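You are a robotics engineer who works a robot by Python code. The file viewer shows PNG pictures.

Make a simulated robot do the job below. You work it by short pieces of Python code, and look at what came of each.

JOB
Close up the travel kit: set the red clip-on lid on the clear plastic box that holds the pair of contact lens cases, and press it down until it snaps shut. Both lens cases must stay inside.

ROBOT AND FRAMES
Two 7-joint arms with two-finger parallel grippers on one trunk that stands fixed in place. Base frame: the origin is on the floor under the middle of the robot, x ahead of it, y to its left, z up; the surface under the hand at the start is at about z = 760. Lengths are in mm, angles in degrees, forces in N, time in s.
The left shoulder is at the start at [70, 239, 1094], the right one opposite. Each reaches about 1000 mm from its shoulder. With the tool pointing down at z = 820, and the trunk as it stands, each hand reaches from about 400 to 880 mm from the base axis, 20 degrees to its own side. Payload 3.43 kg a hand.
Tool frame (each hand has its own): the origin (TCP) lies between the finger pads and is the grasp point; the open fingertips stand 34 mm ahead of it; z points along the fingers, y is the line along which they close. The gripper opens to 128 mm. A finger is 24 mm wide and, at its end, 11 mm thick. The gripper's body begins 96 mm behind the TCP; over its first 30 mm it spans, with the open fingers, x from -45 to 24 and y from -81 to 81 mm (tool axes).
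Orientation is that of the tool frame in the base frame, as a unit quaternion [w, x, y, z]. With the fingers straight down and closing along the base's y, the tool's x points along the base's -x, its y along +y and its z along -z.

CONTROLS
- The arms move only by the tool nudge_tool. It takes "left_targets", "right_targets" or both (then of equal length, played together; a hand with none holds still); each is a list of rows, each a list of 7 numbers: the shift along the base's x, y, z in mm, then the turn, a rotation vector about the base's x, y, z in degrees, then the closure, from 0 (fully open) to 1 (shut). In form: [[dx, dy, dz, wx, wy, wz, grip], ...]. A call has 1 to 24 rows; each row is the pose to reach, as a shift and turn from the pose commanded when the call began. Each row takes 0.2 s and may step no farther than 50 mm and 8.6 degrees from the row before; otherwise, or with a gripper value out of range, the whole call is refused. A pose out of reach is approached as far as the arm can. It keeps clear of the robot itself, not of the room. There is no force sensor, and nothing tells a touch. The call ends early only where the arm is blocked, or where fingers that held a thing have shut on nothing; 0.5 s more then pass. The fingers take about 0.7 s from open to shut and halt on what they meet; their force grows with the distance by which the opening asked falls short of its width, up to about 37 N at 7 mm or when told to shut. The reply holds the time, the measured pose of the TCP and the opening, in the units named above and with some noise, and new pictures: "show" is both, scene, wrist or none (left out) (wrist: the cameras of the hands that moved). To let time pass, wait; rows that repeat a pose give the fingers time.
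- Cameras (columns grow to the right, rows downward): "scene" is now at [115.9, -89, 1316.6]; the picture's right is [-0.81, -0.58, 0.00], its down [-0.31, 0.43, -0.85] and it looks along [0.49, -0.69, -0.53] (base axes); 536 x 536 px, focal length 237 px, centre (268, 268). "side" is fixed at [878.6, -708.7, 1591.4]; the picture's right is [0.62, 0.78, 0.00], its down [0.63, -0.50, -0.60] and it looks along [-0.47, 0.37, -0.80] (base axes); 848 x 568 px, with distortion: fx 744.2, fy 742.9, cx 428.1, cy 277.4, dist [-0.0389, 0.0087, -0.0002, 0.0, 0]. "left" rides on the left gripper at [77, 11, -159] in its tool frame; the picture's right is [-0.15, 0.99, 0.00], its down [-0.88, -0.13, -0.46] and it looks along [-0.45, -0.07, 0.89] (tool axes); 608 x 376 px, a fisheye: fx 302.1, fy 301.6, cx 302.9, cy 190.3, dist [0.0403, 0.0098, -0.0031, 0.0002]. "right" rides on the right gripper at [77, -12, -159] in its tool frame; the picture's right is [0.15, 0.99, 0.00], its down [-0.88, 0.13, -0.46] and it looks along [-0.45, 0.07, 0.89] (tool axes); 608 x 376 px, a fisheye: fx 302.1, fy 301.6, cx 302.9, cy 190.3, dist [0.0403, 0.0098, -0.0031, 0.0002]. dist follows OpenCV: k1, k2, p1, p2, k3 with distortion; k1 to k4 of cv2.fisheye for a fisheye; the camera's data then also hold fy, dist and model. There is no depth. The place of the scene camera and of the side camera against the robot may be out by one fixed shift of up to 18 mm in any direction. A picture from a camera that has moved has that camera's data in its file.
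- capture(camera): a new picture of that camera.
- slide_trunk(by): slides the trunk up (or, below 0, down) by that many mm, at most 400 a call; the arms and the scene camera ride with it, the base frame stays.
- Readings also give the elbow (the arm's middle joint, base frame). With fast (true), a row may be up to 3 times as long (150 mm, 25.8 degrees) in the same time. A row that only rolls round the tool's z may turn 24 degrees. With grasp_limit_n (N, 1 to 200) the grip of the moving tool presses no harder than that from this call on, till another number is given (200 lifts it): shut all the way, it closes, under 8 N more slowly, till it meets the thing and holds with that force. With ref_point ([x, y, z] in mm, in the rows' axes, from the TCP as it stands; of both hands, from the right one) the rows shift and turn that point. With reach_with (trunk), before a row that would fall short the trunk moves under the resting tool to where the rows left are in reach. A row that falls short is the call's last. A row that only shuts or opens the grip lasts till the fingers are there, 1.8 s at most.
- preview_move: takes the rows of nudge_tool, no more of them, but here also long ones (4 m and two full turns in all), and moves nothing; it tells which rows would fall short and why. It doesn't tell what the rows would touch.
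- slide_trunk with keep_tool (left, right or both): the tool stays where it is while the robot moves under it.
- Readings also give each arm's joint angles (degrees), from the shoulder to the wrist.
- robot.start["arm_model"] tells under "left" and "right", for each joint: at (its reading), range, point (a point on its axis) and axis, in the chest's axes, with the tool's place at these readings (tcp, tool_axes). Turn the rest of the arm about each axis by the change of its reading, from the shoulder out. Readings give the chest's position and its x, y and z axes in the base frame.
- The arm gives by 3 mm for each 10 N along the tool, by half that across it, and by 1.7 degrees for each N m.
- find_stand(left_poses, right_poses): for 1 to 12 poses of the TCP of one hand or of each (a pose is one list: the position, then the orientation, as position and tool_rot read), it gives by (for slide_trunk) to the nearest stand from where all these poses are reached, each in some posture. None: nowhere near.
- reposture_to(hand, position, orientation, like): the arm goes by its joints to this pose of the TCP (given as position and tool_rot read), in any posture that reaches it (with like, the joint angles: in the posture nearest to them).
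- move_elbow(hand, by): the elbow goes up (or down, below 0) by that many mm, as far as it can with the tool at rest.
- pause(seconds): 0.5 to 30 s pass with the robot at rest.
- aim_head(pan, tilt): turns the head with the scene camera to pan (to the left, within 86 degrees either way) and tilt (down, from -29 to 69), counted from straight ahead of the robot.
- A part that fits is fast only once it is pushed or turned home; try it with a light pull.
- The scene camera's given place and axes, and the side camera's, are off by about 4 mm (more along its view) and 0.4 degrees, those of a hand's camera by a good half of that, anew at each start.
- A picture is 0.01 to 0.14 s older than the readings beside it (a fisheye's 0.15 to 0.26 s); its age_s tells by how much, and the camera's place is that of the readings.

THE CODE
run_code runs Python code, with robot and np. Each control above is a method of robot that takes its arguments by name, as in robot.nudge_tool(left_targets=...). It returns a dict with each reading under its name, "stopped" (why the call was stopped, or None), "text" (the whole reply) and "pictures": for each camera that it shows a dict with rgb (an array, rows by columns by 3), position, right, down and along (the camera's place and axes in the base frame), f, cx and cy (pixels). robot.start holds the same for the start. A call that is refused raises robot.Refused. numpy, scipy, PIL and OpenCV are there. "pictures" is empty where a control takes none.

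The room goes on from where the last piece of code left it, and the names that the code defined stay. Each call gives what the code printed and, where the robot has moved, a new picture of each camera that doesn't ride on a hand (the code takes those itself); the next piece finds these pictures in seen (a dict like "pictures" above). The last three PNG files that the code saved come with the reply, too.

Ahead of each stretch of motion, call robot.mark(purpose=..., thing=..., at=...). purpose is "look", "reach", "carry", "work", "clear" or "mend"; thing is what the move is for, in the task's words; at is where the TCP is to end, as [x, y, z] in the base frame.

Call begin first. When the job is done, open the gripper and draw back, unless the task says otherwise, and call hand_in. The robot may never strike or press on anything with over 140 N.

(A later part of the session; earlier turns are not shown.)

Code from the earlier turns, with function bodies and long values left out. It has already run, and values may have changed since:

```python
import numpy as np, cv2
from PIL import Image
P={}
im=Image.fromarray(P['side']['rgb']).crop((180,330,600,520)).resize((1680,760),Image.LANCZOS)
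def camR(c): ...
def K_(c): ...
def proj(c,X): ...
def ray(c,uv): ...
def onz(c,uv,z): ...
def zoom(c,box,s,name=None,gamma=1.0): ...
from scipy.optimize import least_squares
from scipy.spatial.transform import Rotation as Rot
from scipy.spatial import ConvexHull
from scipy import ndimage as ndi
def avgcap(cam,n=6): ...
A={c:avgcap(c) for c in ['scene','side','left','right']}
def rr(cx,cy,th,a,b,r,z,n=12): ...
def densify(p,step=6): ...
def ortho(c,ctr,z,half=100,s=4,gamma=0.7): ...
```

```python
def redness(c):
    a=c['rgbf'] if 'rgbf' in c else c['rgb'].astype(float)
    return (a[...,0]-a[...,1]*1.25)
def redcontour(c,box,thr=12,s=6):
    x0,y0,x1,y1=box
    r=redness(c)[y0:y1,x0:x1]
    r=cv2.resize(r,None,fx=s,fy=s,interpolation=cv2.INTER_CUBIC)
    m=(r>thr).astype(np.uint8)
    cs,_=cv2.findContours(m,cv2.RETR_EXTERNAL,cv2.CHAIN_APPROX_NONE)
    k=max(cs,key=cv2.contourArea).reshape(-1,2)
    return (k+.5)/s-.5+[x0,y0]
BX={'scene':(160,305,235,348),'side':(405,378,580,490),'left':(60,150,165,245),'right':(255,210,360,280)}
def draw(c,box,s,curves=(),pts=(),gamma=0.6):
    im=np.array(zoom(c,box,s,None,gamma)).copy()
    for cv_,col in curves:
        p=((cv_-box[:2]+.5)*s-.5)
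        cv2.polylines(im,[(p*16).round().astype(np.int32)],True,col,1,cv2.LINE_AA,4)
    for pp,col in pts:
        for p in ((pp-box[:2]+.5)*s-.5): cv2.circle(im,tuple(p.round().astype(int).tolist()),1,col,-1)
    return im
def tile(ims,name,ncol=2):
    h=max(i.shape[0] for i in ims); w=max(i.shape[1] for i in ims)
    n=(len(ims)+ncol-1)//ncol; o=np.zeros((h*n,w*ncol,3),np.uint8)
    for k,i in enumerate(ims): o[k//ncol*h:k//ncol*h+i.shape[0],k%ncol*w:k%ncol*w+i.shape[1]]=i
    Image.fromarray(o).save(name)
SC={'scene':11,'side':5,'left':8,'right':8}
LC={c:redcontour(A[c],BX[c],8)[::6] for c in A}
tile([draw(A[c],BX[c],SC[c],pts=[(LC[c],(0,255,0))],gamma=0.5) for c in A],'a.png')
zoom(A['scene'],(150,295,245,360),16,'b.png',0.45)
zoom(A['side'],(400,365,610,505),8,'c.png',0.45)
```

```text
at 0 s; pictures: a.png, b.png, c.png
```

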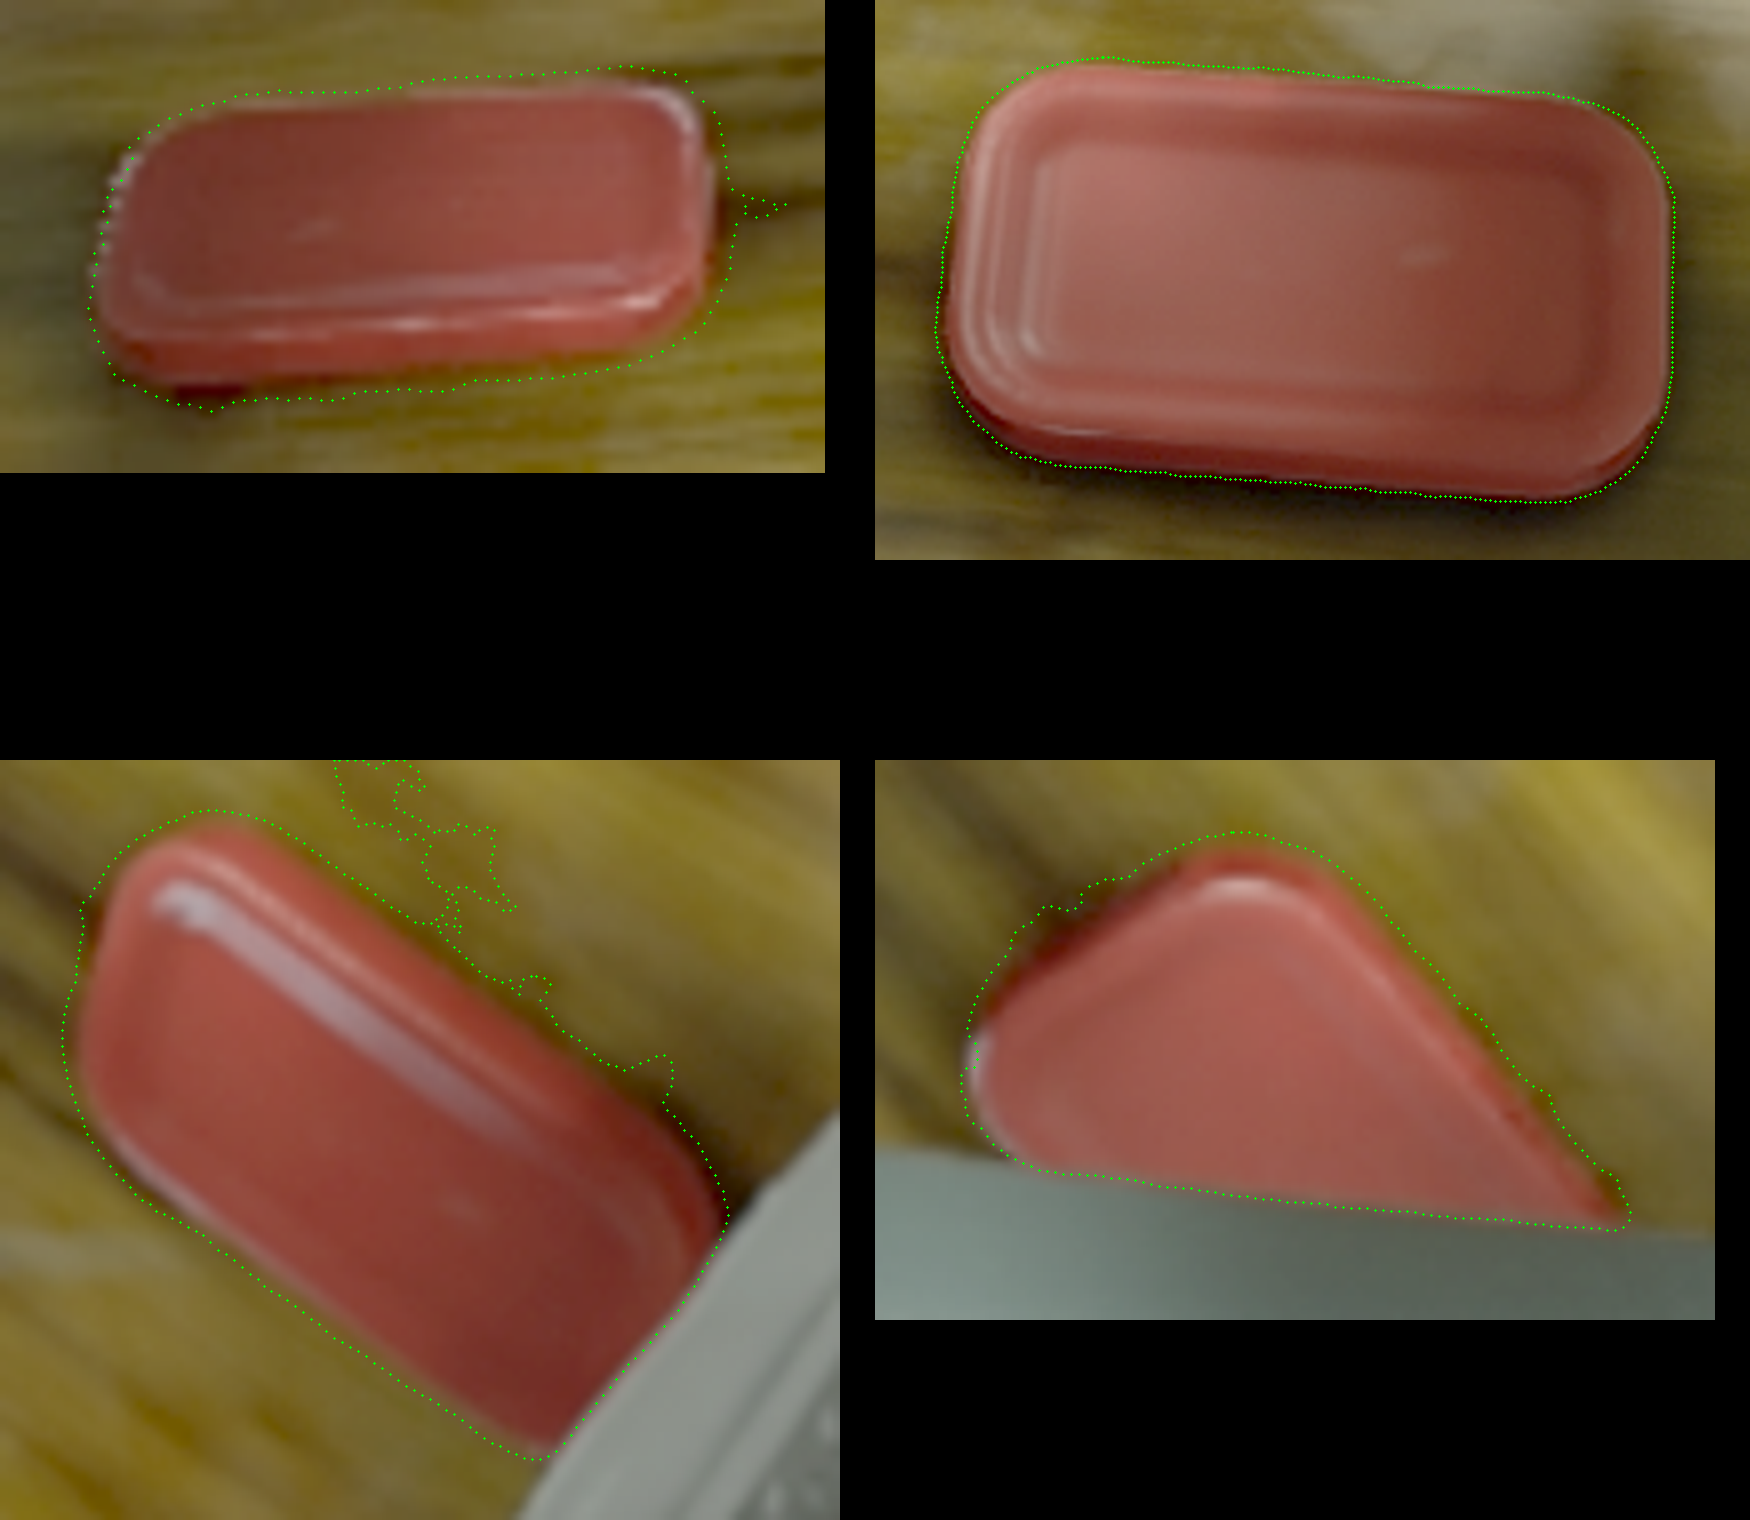

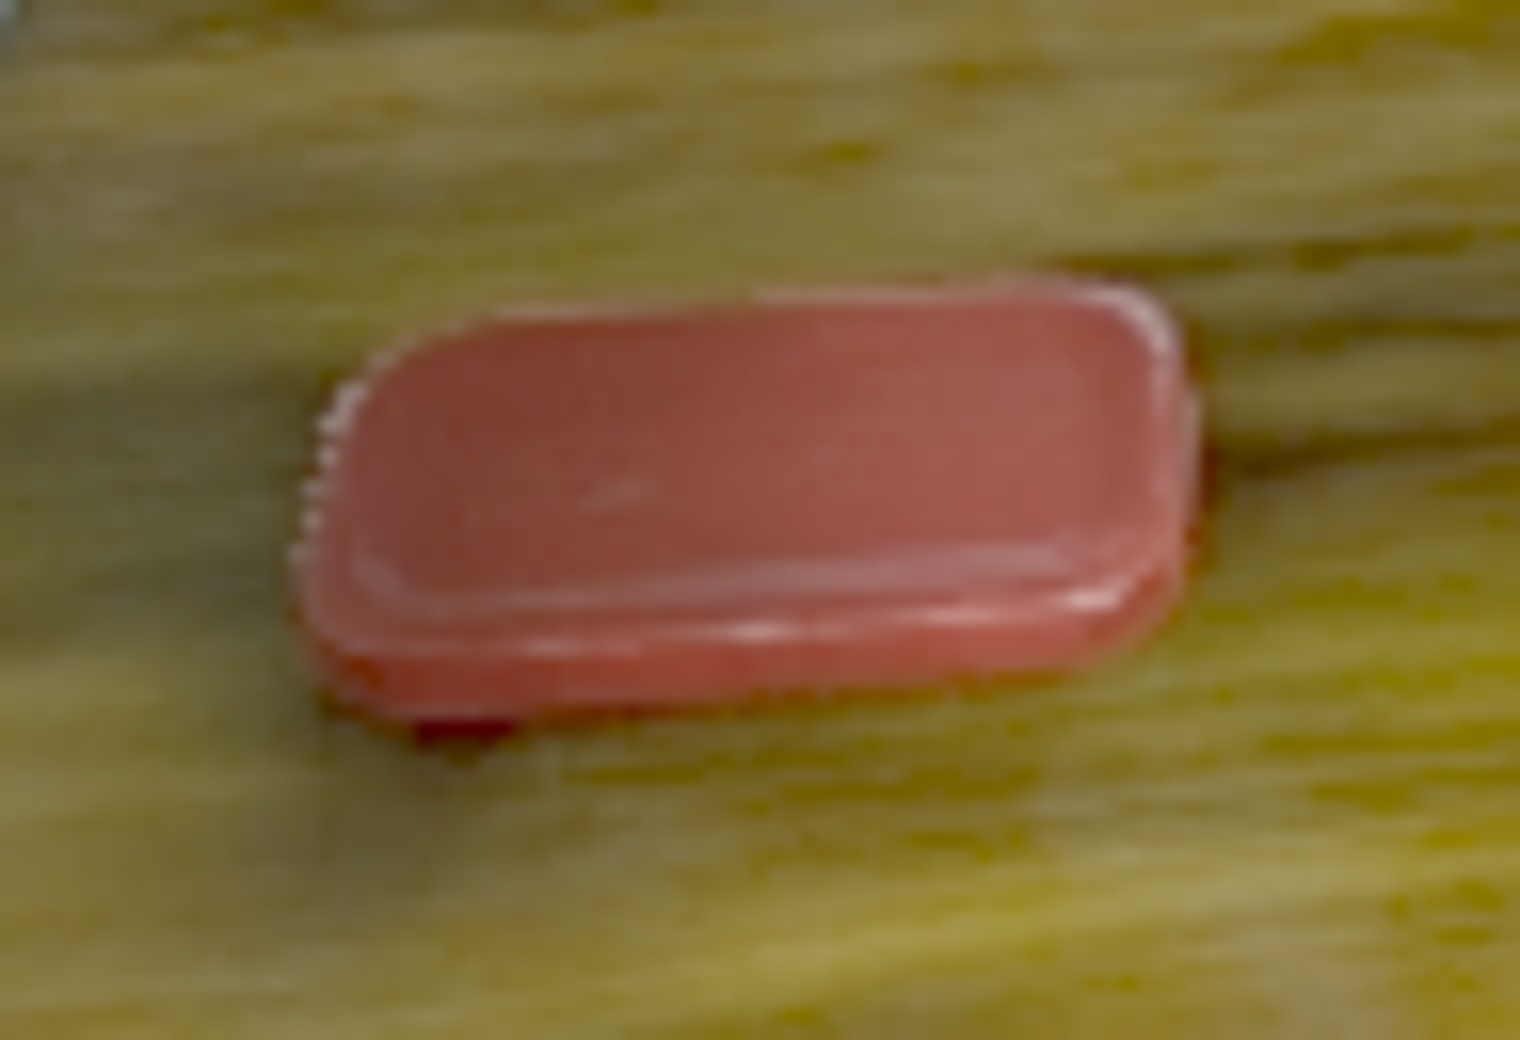

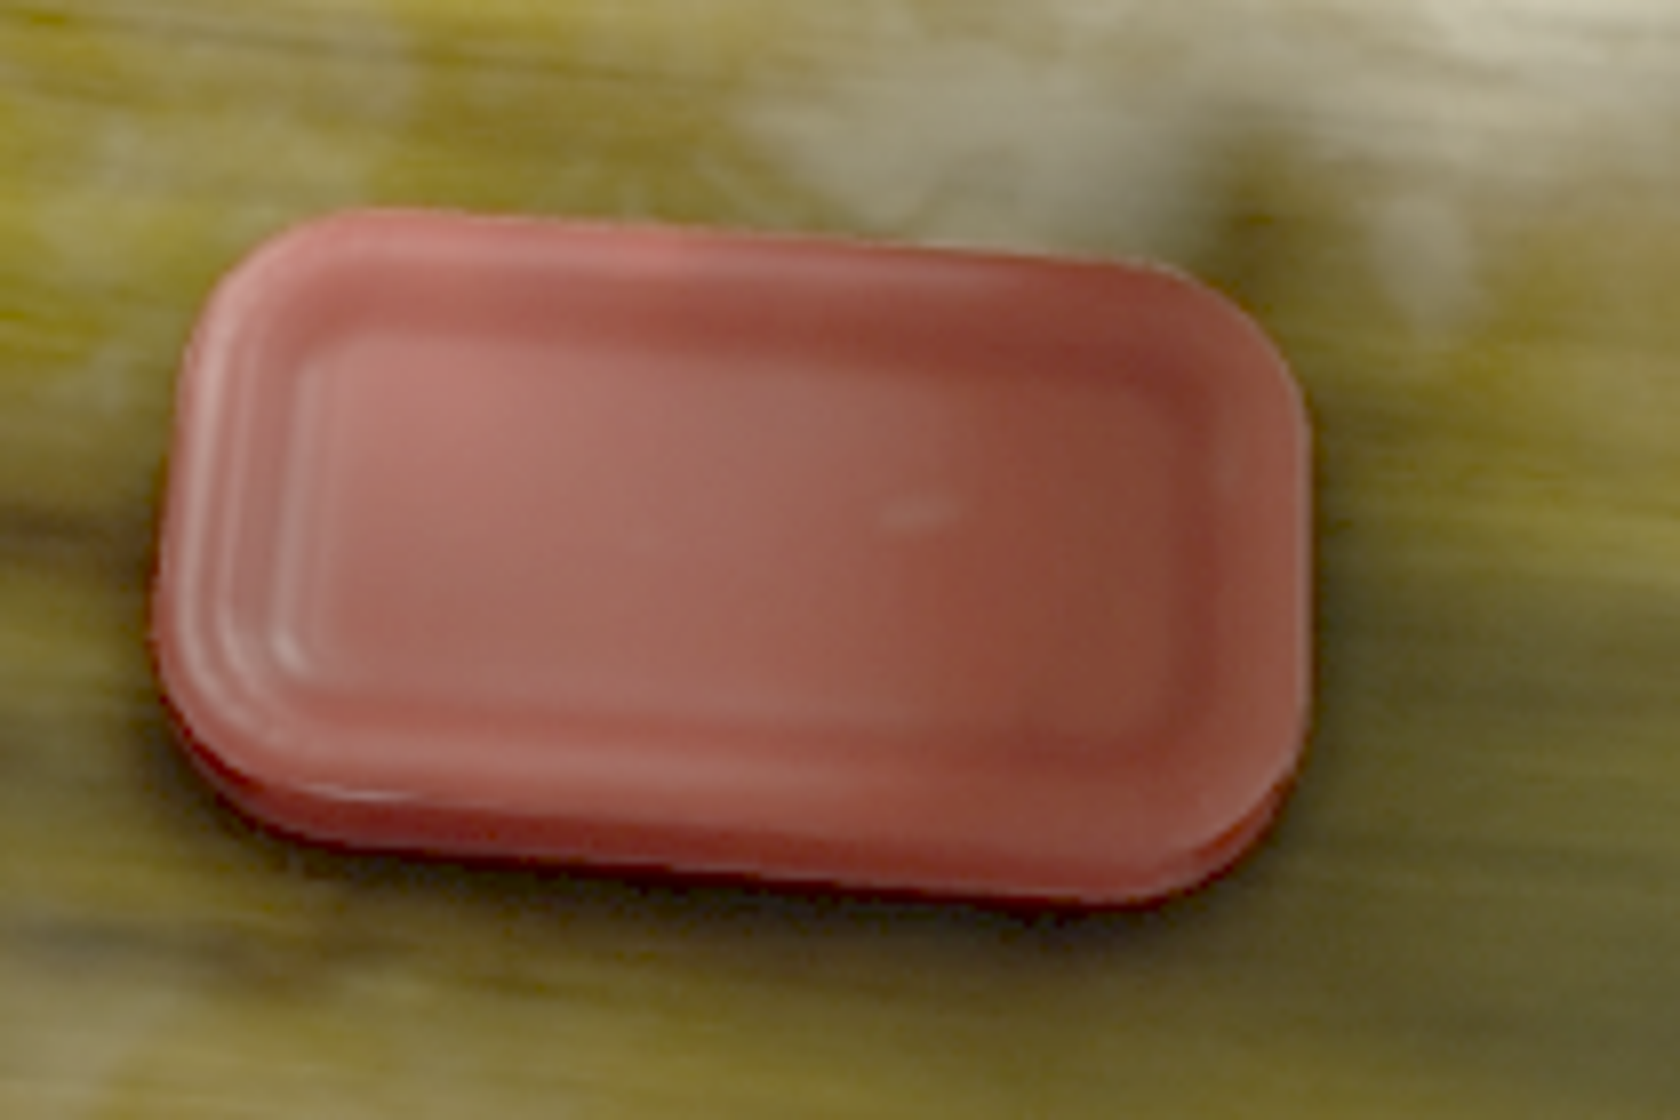

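```python
def adj(c,d):
    c=dict(c); R=Rot.from_rotvec(np.radians(d[3:6])).as_matrix()
    c['position']=c['position']+d[:3]
    for k in ('right','down','along'): c[k]=R@c[k]
    return c
def lidpts(p,n=10):
    x,y,z,th,tx,ty,a,b,r,h=p
    L=np.vstack([densify(rr(0,0,0,a,b,r,-h,n),12),densify(rr(0,0,0,a,b,r,-2,n),12),densify(rr(0,0,0,a-4,b-4,r-2,0,n),12)])
    R=Rot.from_euler('ZYX',[th,ty,tx],degrees=True).as_matrix()
    return L@R.T+[x,y,z]
def silh(c,X):
    v=X.mean(0)-c['position']; v/=np.linalg.norm(v); e1=np.cross(v,[0.3,0.9,0.1]); e1/=np.linalg.norm(e1); e2=np.cross(v,e1)
    D=X-c['position']; q=np.c_[D@e1,D@e2]/(D@v)[:,None]
    return proj(c,densify(X[ConvexHull(q).vertices],4))
def sdist(poly,pts):
    a=poly; b=np.roll(poly,-1,0); ab=b-a; L=(ab**2).sum(1)+1e-12
    ap=pts[:,None]-a[None]; t=np.clip((ap*ab).sum(2)/L,0,1); d=ap-t[...,None]*ab
    dd=np.linalg.norm(d,axis=2); i=dd.argmin(1); k=np.arange(len(pts))
    cr=ab[i,0]*ap[k,i,1]-ab[i,1]*ap[k,i,0]
    area=np.sum(a[:,0]*b[:,1]-a[:,1]*b[:,0])
    return -np.sign(area)*np.sign(cr)*dd[k,i]
def resamp(poly,step):
    p=np.vstack([poly,poly[:1]]); s=np.r_[0,np.cumsum(np.linalg.norm(np.diff(p,axis=0),axis=1))]
    t=np.arange(0,s[-1],step); f=lambda t:np.c_[np.interp(t%s[-1],s,p[:,0]),np.interp(t%s[-1],s,p[:,1])]
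    q=f(t); tg=f(t+1.5)-f(t-1.5); tg/=np.linalg.norm(tg,axis=1,keepdims=True)
    n=np.c_[tg[:,1],-tg[:,0]]
    if ((q-q.mean(0))*n).sum()<0: n=-n
    return q,n
def edges(F,poly,w=3,step=2,ming=3,valid=None):
    q,n=resamp(poly,step); t=np.arange(-w,w+.01,.1); out=[]
    F=ndi.gaussian_filter(F,0.6); Fc=ndi.spline_filter(F,3)
    for a,b in zip(q,n):
        if a[0]<w+1 or a[1]<w+1 or a[0]>F.shape[1]-w-2 or a[1]>F.shape[0]-w-2: continue
        if valid is not None and not valid(a): continue
        s=a+t[:,None]*b; v=ndi.map_coordinates(Fc,[s[:,1],s[:,0]],order=3,prefilter=False); g=-np.gradient(v,.1)
        i=g.argmax()
        if g[i]>ming and 1<i<len(t)-2: out.append(s[i])
    return np.array(out)
val={'scene':None,'side':None,'left':lambda a:(a[0]-150)*0.8+(a[1]-208)*0.6<-4,'right':lambda a:a[1]<256+(a[0]-270)*0.1}
LE={c:redcontour(A[c],BX[c],26)[::10] for c in A}
for c in LE:
    if val[c]: LE[c]=np.array([a for a in LE[c] if val[c](a)])
cams=list(A)
sig={'scene':[10,10,10,.4,.4,.4],'side':[10,10,10,.4,.4,.4],'left':[2,2,2,.25,.25,.25],'right':[2,2,2,.25,.25,.25]}
def res(x):
    o=[]; X=lidpts(x[:10])
    for i,c in enumerate(cams):
        d=x[10+6*i:16+6*i]; o+= [sdist(silh(adj(A[c],d),X),LE[c])/0.7,d/sig[c]]
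    return np.concatenate(o)
x=np.r_[628,-410,775,45,0,0,165,100,25,14,np.zeros(24)]
for it in range(2):
    s=least_squares(res,x,loss='soft_l1',x_scale='jac',max_nfev=25); x=s.x; print(x[:10].round(1),x[10:].reshape(4,6).round(1),s.cost)
    LE={c:edges(redness(A[c]),silh(adj(A[c],x[10+6*i:16+6*i]),lidpts(x[:10])),valid=val[c]) for i,c in enumerate(cams)}
tile([draw(A[c],BX[c],SC[c],curves=[(silh(adj(A[c],x[10+6*i:16+6*i]),lidpts(x[:10])),(0,255,255))],pts=[(LE[c],(0,255,0))],gamma=0.5) for i,c in enumerate(cams)],'a.png')
x_l=x
```

```text
[ 620.6 -411.2  782.    44.6   -1.3   -3.2  167.5   96.6   30.5   16.5] [[-4.8  2.1 20.1 -0.3 -0.1  0. ]
 [-7.4  0.4  0.3  0.1 -0.  -0. ]
 [-0.3  0.2 -0.4  0.1  0.1  0. ]
 [ 0.8 -0.3  0.   0.  -0.  -0.1]] 33.25958355231458
[ 6.229e+02 -4.104e+02  7.817e+02  4.480e+01  7.000e-01 -3.500e+00
  1.683e+02  9.610e+01  2.960e+01  1.770e+01] [[-4.1  1.3 18.5 -0.3 -0.1  0.1]
 [-4.9  1.3  2.9  0.1 -0.   0. ]
 [-0.1 -0.  -0.8  0.1  0.   0. ]
 [ 0.4 -0.1  0.3  0.  -0.  -0.1]] 53.60734421962181
at 0 s; pictures: a.png
```

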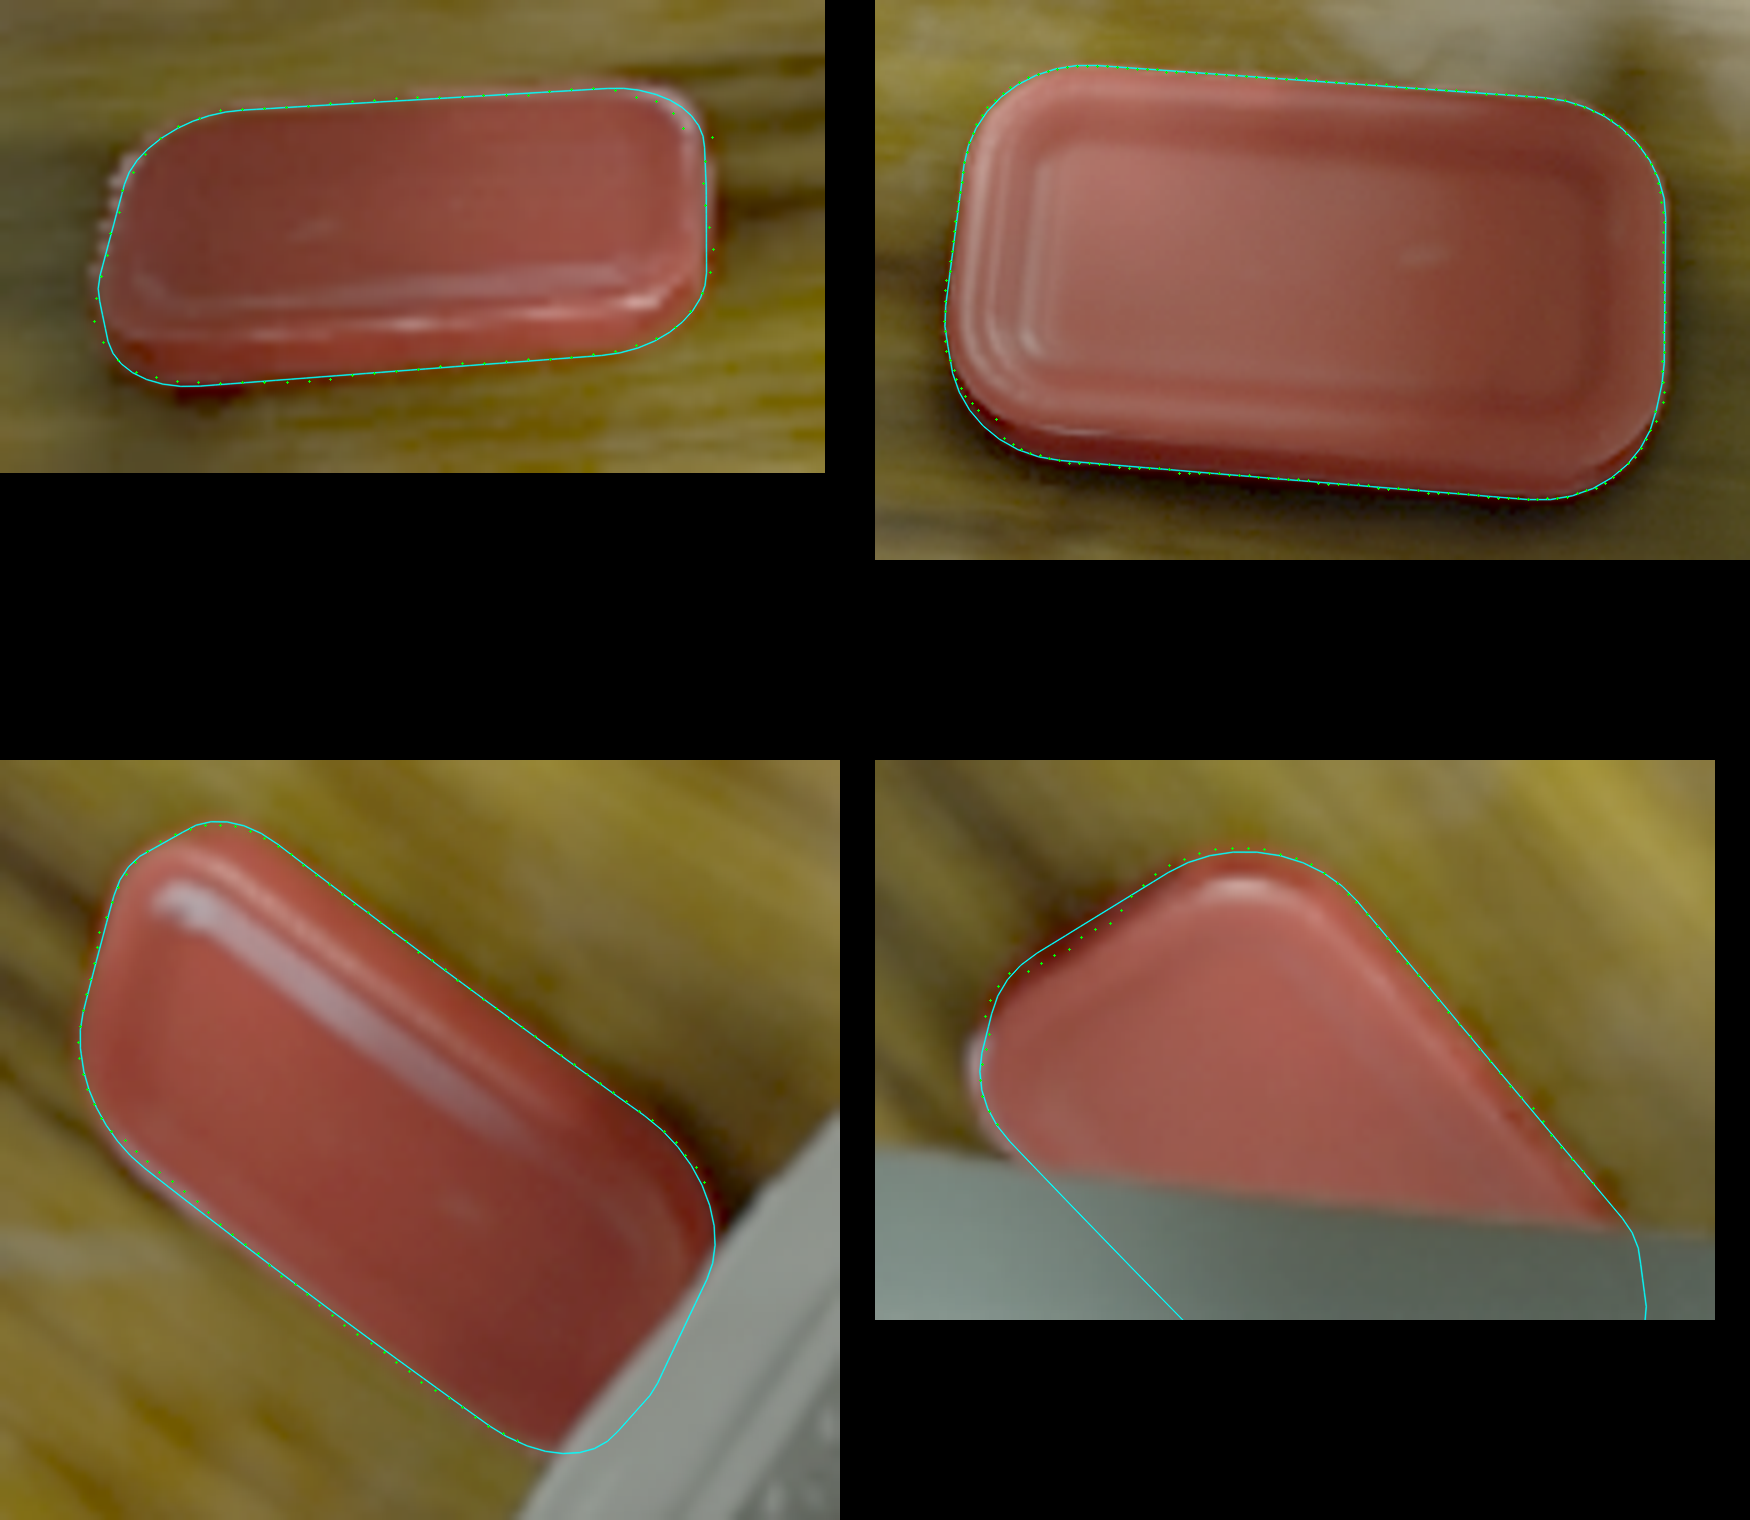

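```python
np.set_printoptions(suppress=True,linewidth=160)
def lum(c): 
    a=c['rgbf']; return a@np.array([.299,.587,.114])
BB={'scene':(248,280,308,332),'side':(195,345,335,505),'right':(150,110,240,235),'left':(0,95,50,195)}
SB={'scene':14,'side':6,'right':8,'left':8}
def rimpts(p): 
    x,y,z,th,a,b,r=p; return densify(rr(x,y,th,a,b,r,z),6)
p0=np.array([460,-619,818,-16.2,164,91,26])
tile([draw(A[c],BB[c],SB[c],curves=[(proj(adj(A[c],x_l[10+6*cams.index(c):16+6*cams.index(c)]),rimpts(p0)),(255,0,0))],gamma=0.7) for c in BB],'a.png')
Image.fromarray(np.vstack([np.hstack([ortho(adj(A[c],x_l[10+6*cams.index(c):16+6*cams.index(c)]),(500,-550),760,half=400,s=1) for c in cs]) for cs in (['scene','side'],['left','right'])])).save('b.png')
print(onz(A['side'],[(645,320),(664,560),(0,263)],760))
```

```text
[[ 632.43707112 -139.27440383  760.        ]
 [ 857.63531614 -361.53560347  760.        ]
 [  -7.86532609 -783.97163947  760.        ]]
at 0 s; pictures: a.png, b.png
```

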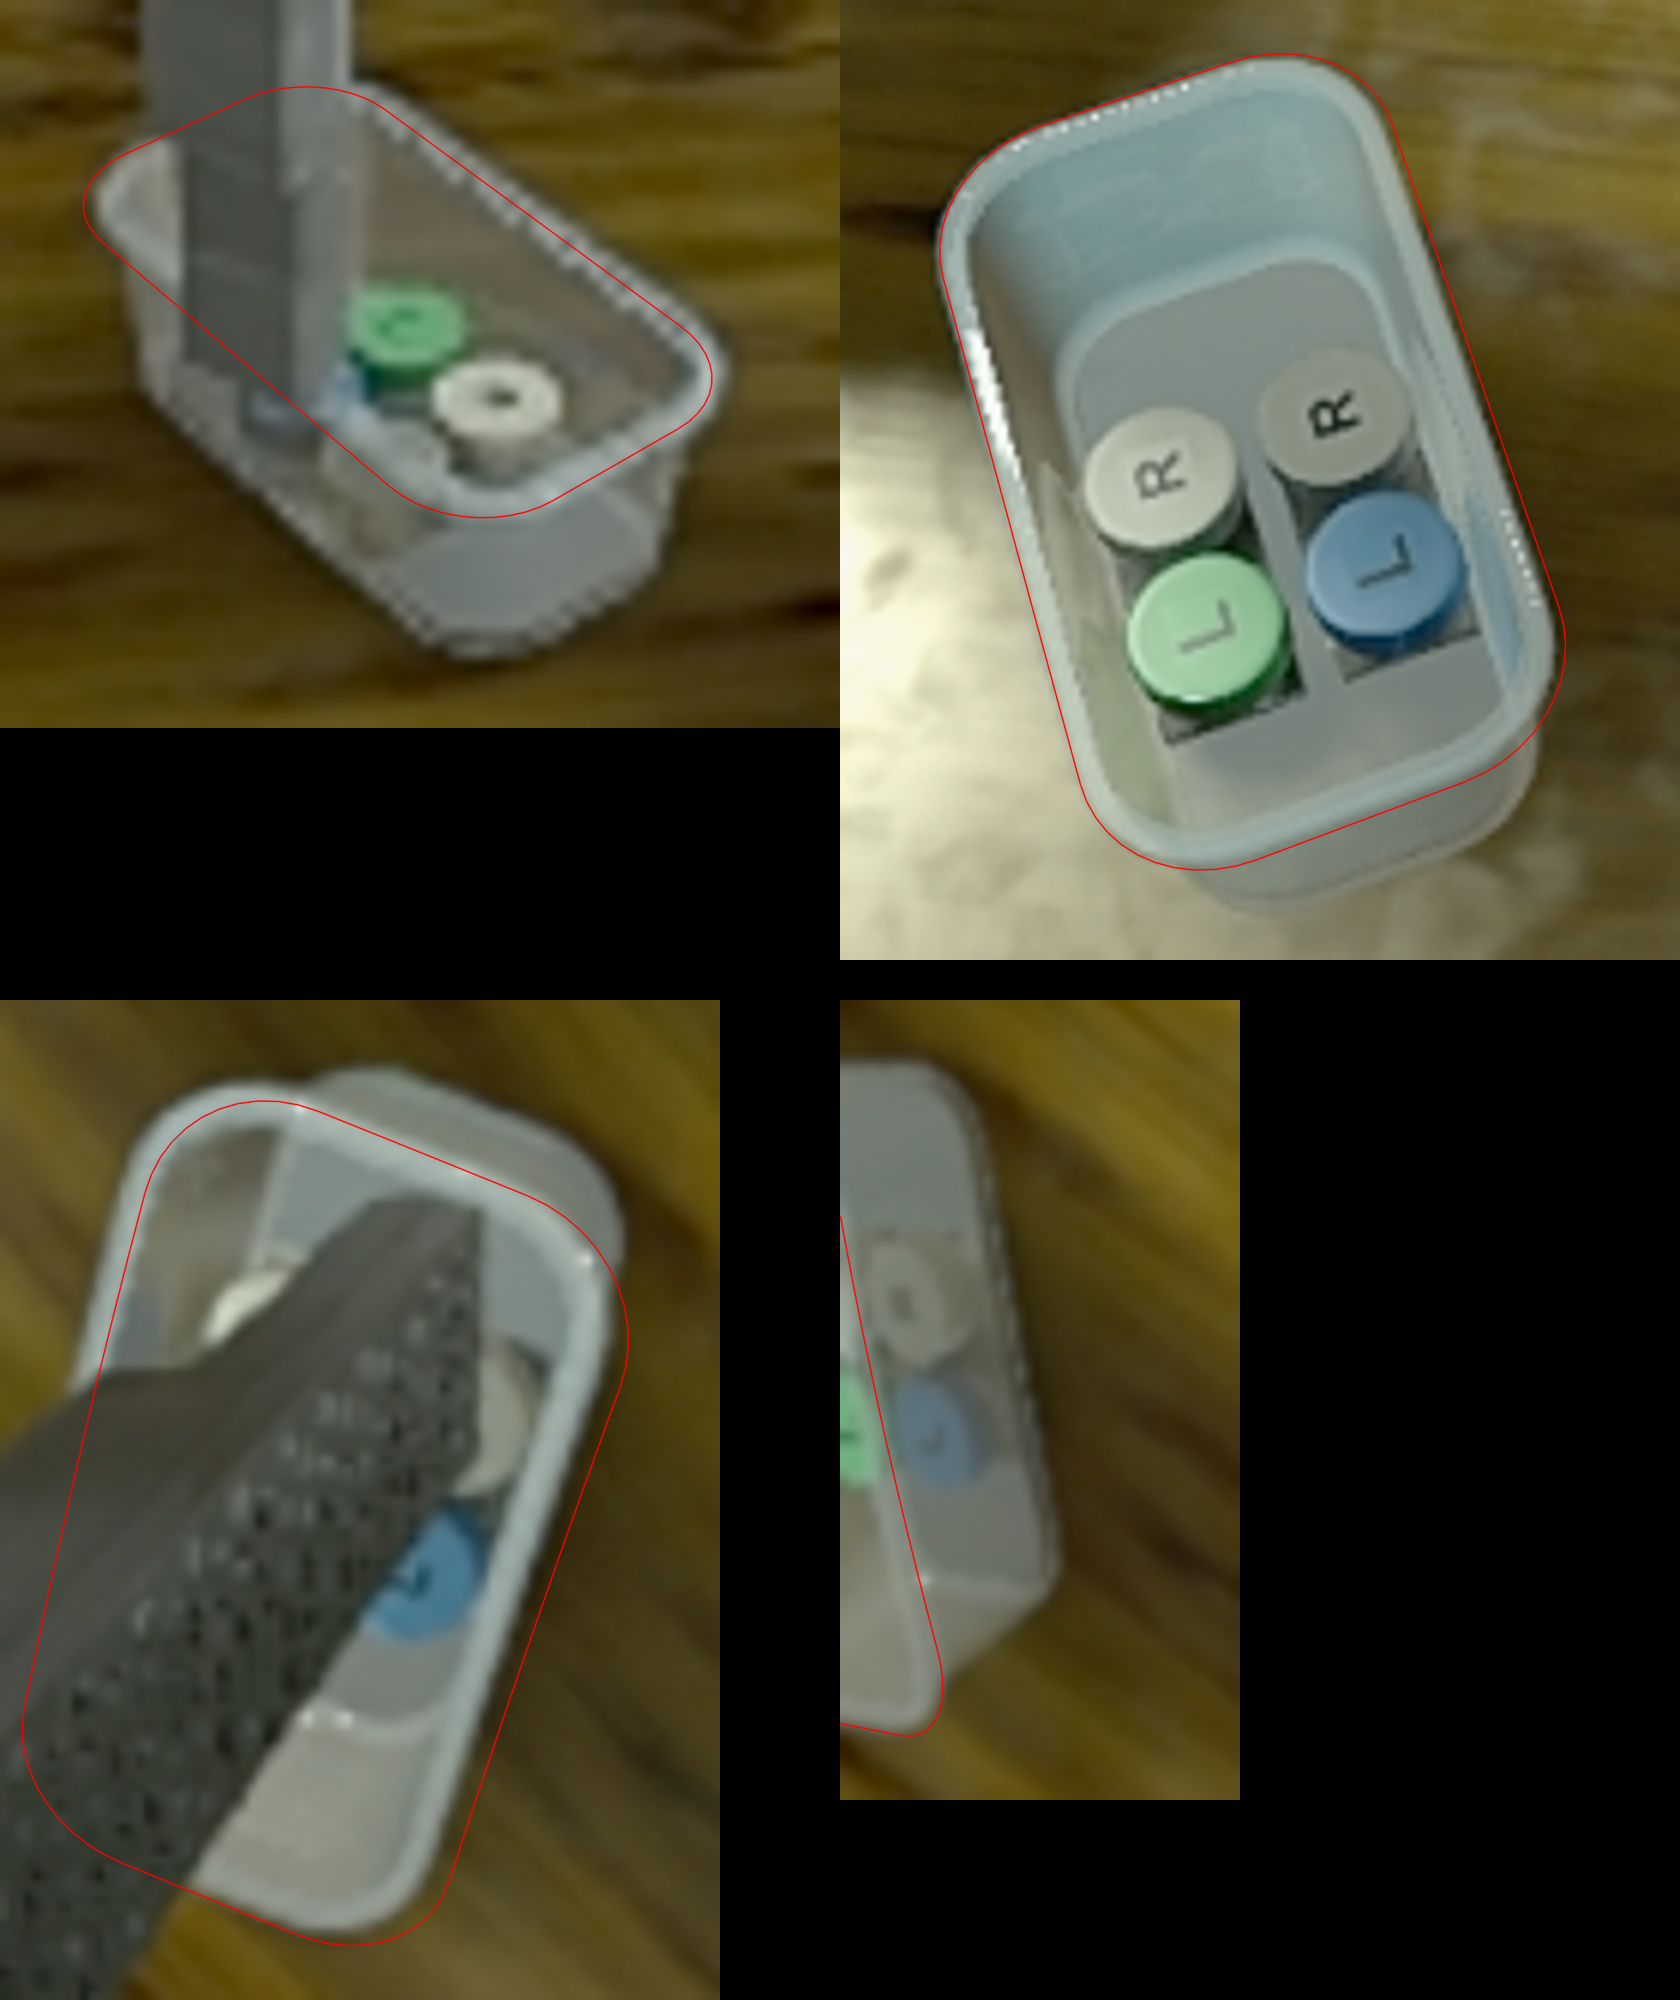

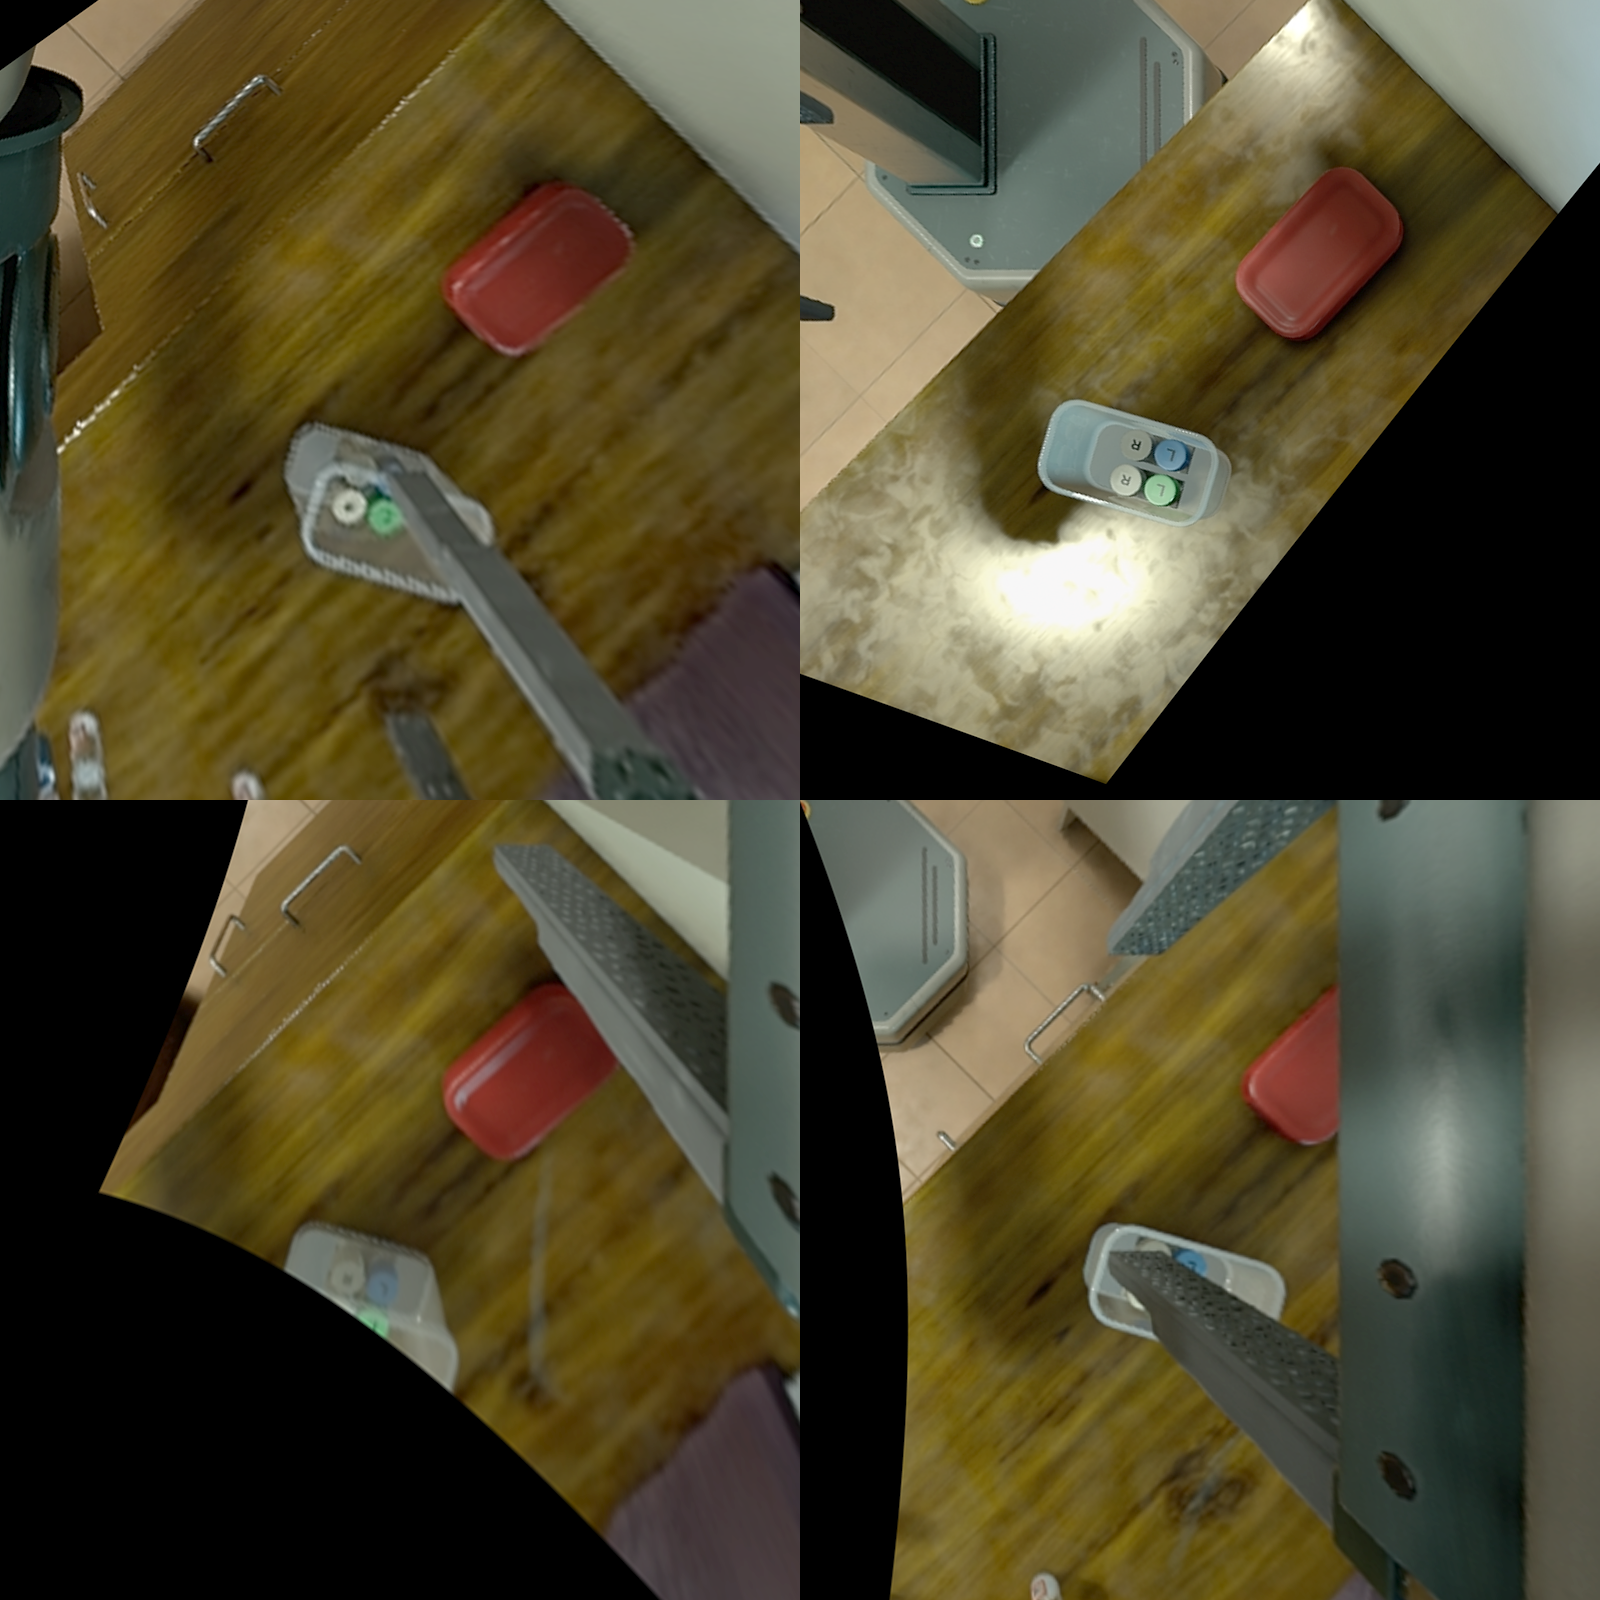

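```python
R0=Rot.from_quat([0,1,0,0])
def Rt(yaw,pitch=0,roll=0): return Rot.from_euler('ZYX',[yaw,pitch,roll],degrees=True)*R0
def qR(q): return Rot.from_quat([q[1],q[2],q[3],q[0]])
rs=[robot.capture(camera='right') for _ in range(3)]
print([ (r.get('right_position'),r.get('right_tool_rot')) for r in rs])
Rs=qR(robot.start['right_tool_rot']); ps=np.array(robot.start['right_position'])
hc={k:Rs.inv().apply(A['right'][k]) for k in ('right','down','along')}; hc['position']=Rs.inv().apply(A['right']['position']-ps); print(hc)
def handcam(p,R):
    c=dict(A['right']); c['position']=np.array(p)+R.apply(hc['position'])
    for k in ('right','down','along'): c[k]=R.apply(hc[k])
    return c
pb=np.array([456,-623,818,-16.2,163,89,26])
ims=[]
for p,yw in [((420,-452,1000),12),((450,-448,985),16),((480,-442,965),20),((622,-410,880),45)]:
    c=handcam(p,Rt(yw)); ims.append(draw(c,(0,0,608,376),1,curves=[(proj(c,rimpts(pb)),(0,255,255)),(silh(c,lidpts(x_l[:10])),(255,255,0))]))
tile(ims,'a.png')
cmd={'p':ps.copy(),'R':R0}
def row(p,R,g): return list(np.array(p)-cmd['p'])+list((R*cmd['R'].inv()).as_rotvec(degrees=True))+[g]
r=robot.preview_move(right_targets=[row((450,-448,985),Rt(16),0),row((622,-410,880),Rt(45,-3.3),0),row((622,-410,797),Rt(45,-3.3),0),row((600,-440,890),Rt(35),0),row((456,-623,880),Rt(-16),0),row((456,-623,830),Rt(-16),0)])
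print(r['text'])
```

```text
[(None, None), (None, None), (None, None)]
{'right': array([ 0.14958078,  0.98869974, -0.00238052]), 'down': array([-0.87972533,  0.1320492 , -0.45672387]), 'along': array([-0.45124228,  0.0703812 ,  0.88966108]), 'position': array([  76.19415392,  -12.17011819, -158.92403573])}
right hand would fall short: row 2, 3, 4, 5 (row 2: joint 1, 7 at its end (1 is at the shoulder); short by 88.0 mm and 13.0 degrees; another posture of the arm reaches the last pose; with reach_with the robot looks for a place from which the rows are in reach)
at 0 s; pictures: scene, side, a.png
```

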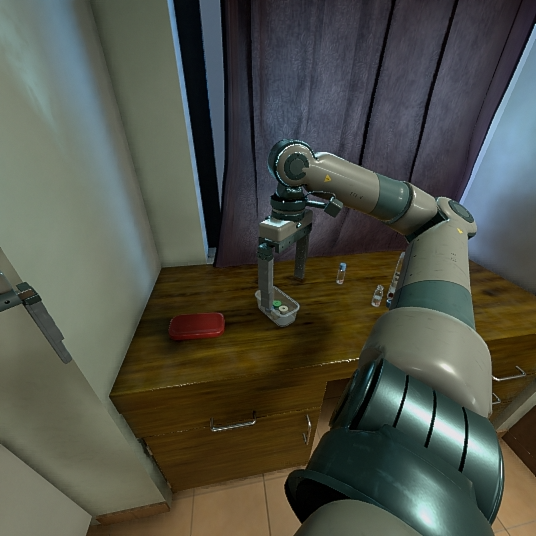

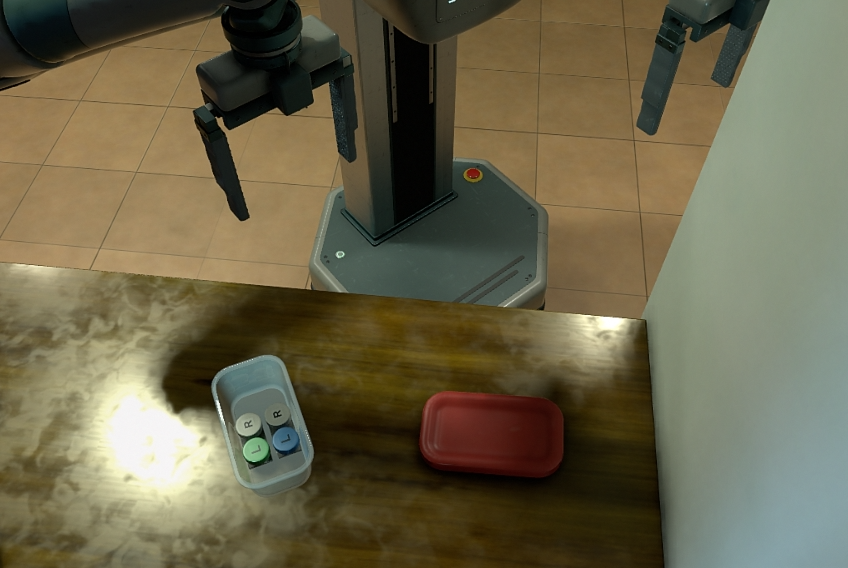

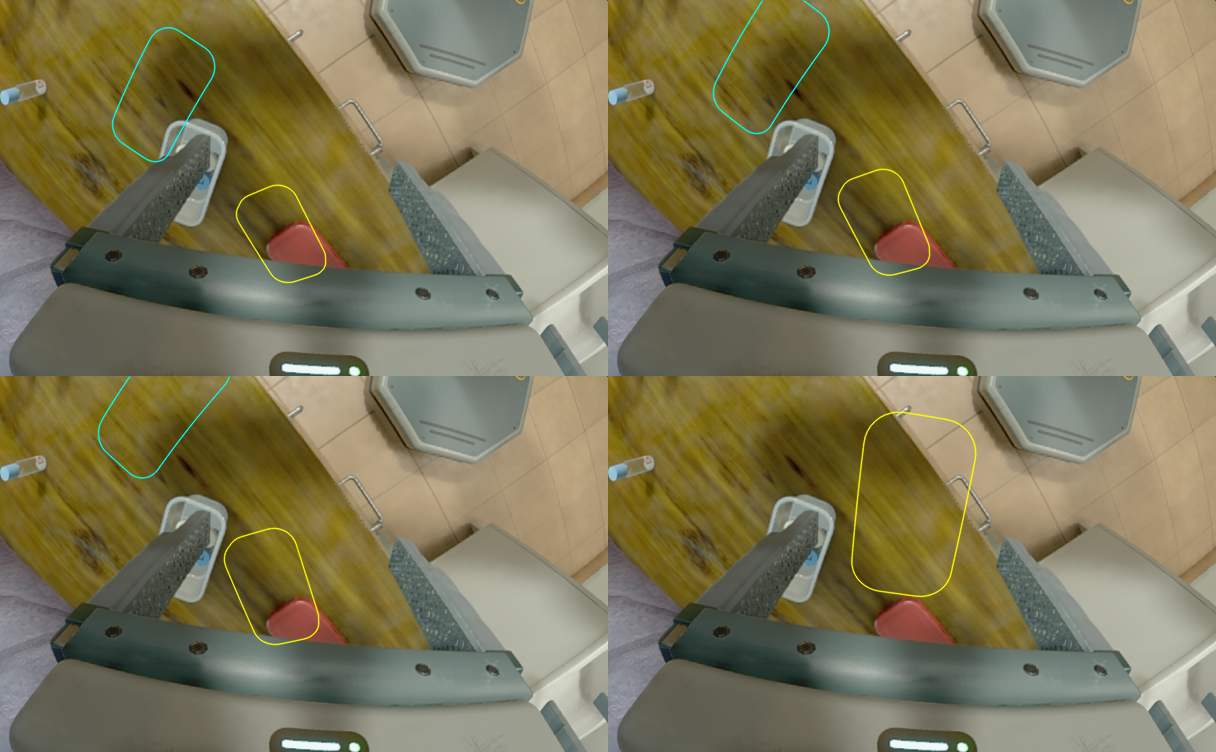

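```python
def rowy(p,yaw,g=0): return list(np.array(p)-cmd['p'])+[0,0,yaw,g]
r=robot.preview_move(right_targets=[rowy((450,-448,985),-55),rowy((622,-410,880),-135),rowy((622,-410,797),-135),rowy((600,-440,890),-145),rowy((456,-623,880),-196),rowy((456,-623,830),-196)])
print(r['text'])
ims=[]
for t in (0.2,0.3,0.4,0.5,0.6,0.7,0.8,1.0):
    p=ps+(np.array([622,-410,880])-ps)*t; yw=-135*t
    c=handcam(p,Rt(yw)); ims.append(draw(c,(0,0,608,376),1,curves=[(proj(c,rimpts(pb)),(0,255,255)),(silh(c,lidpts(x_l[:10])),(255,255,0))]))
tile(ims,'a.png')
```

```text
every row is in reach
at 0 s; pictures: scene, side, a.png
```

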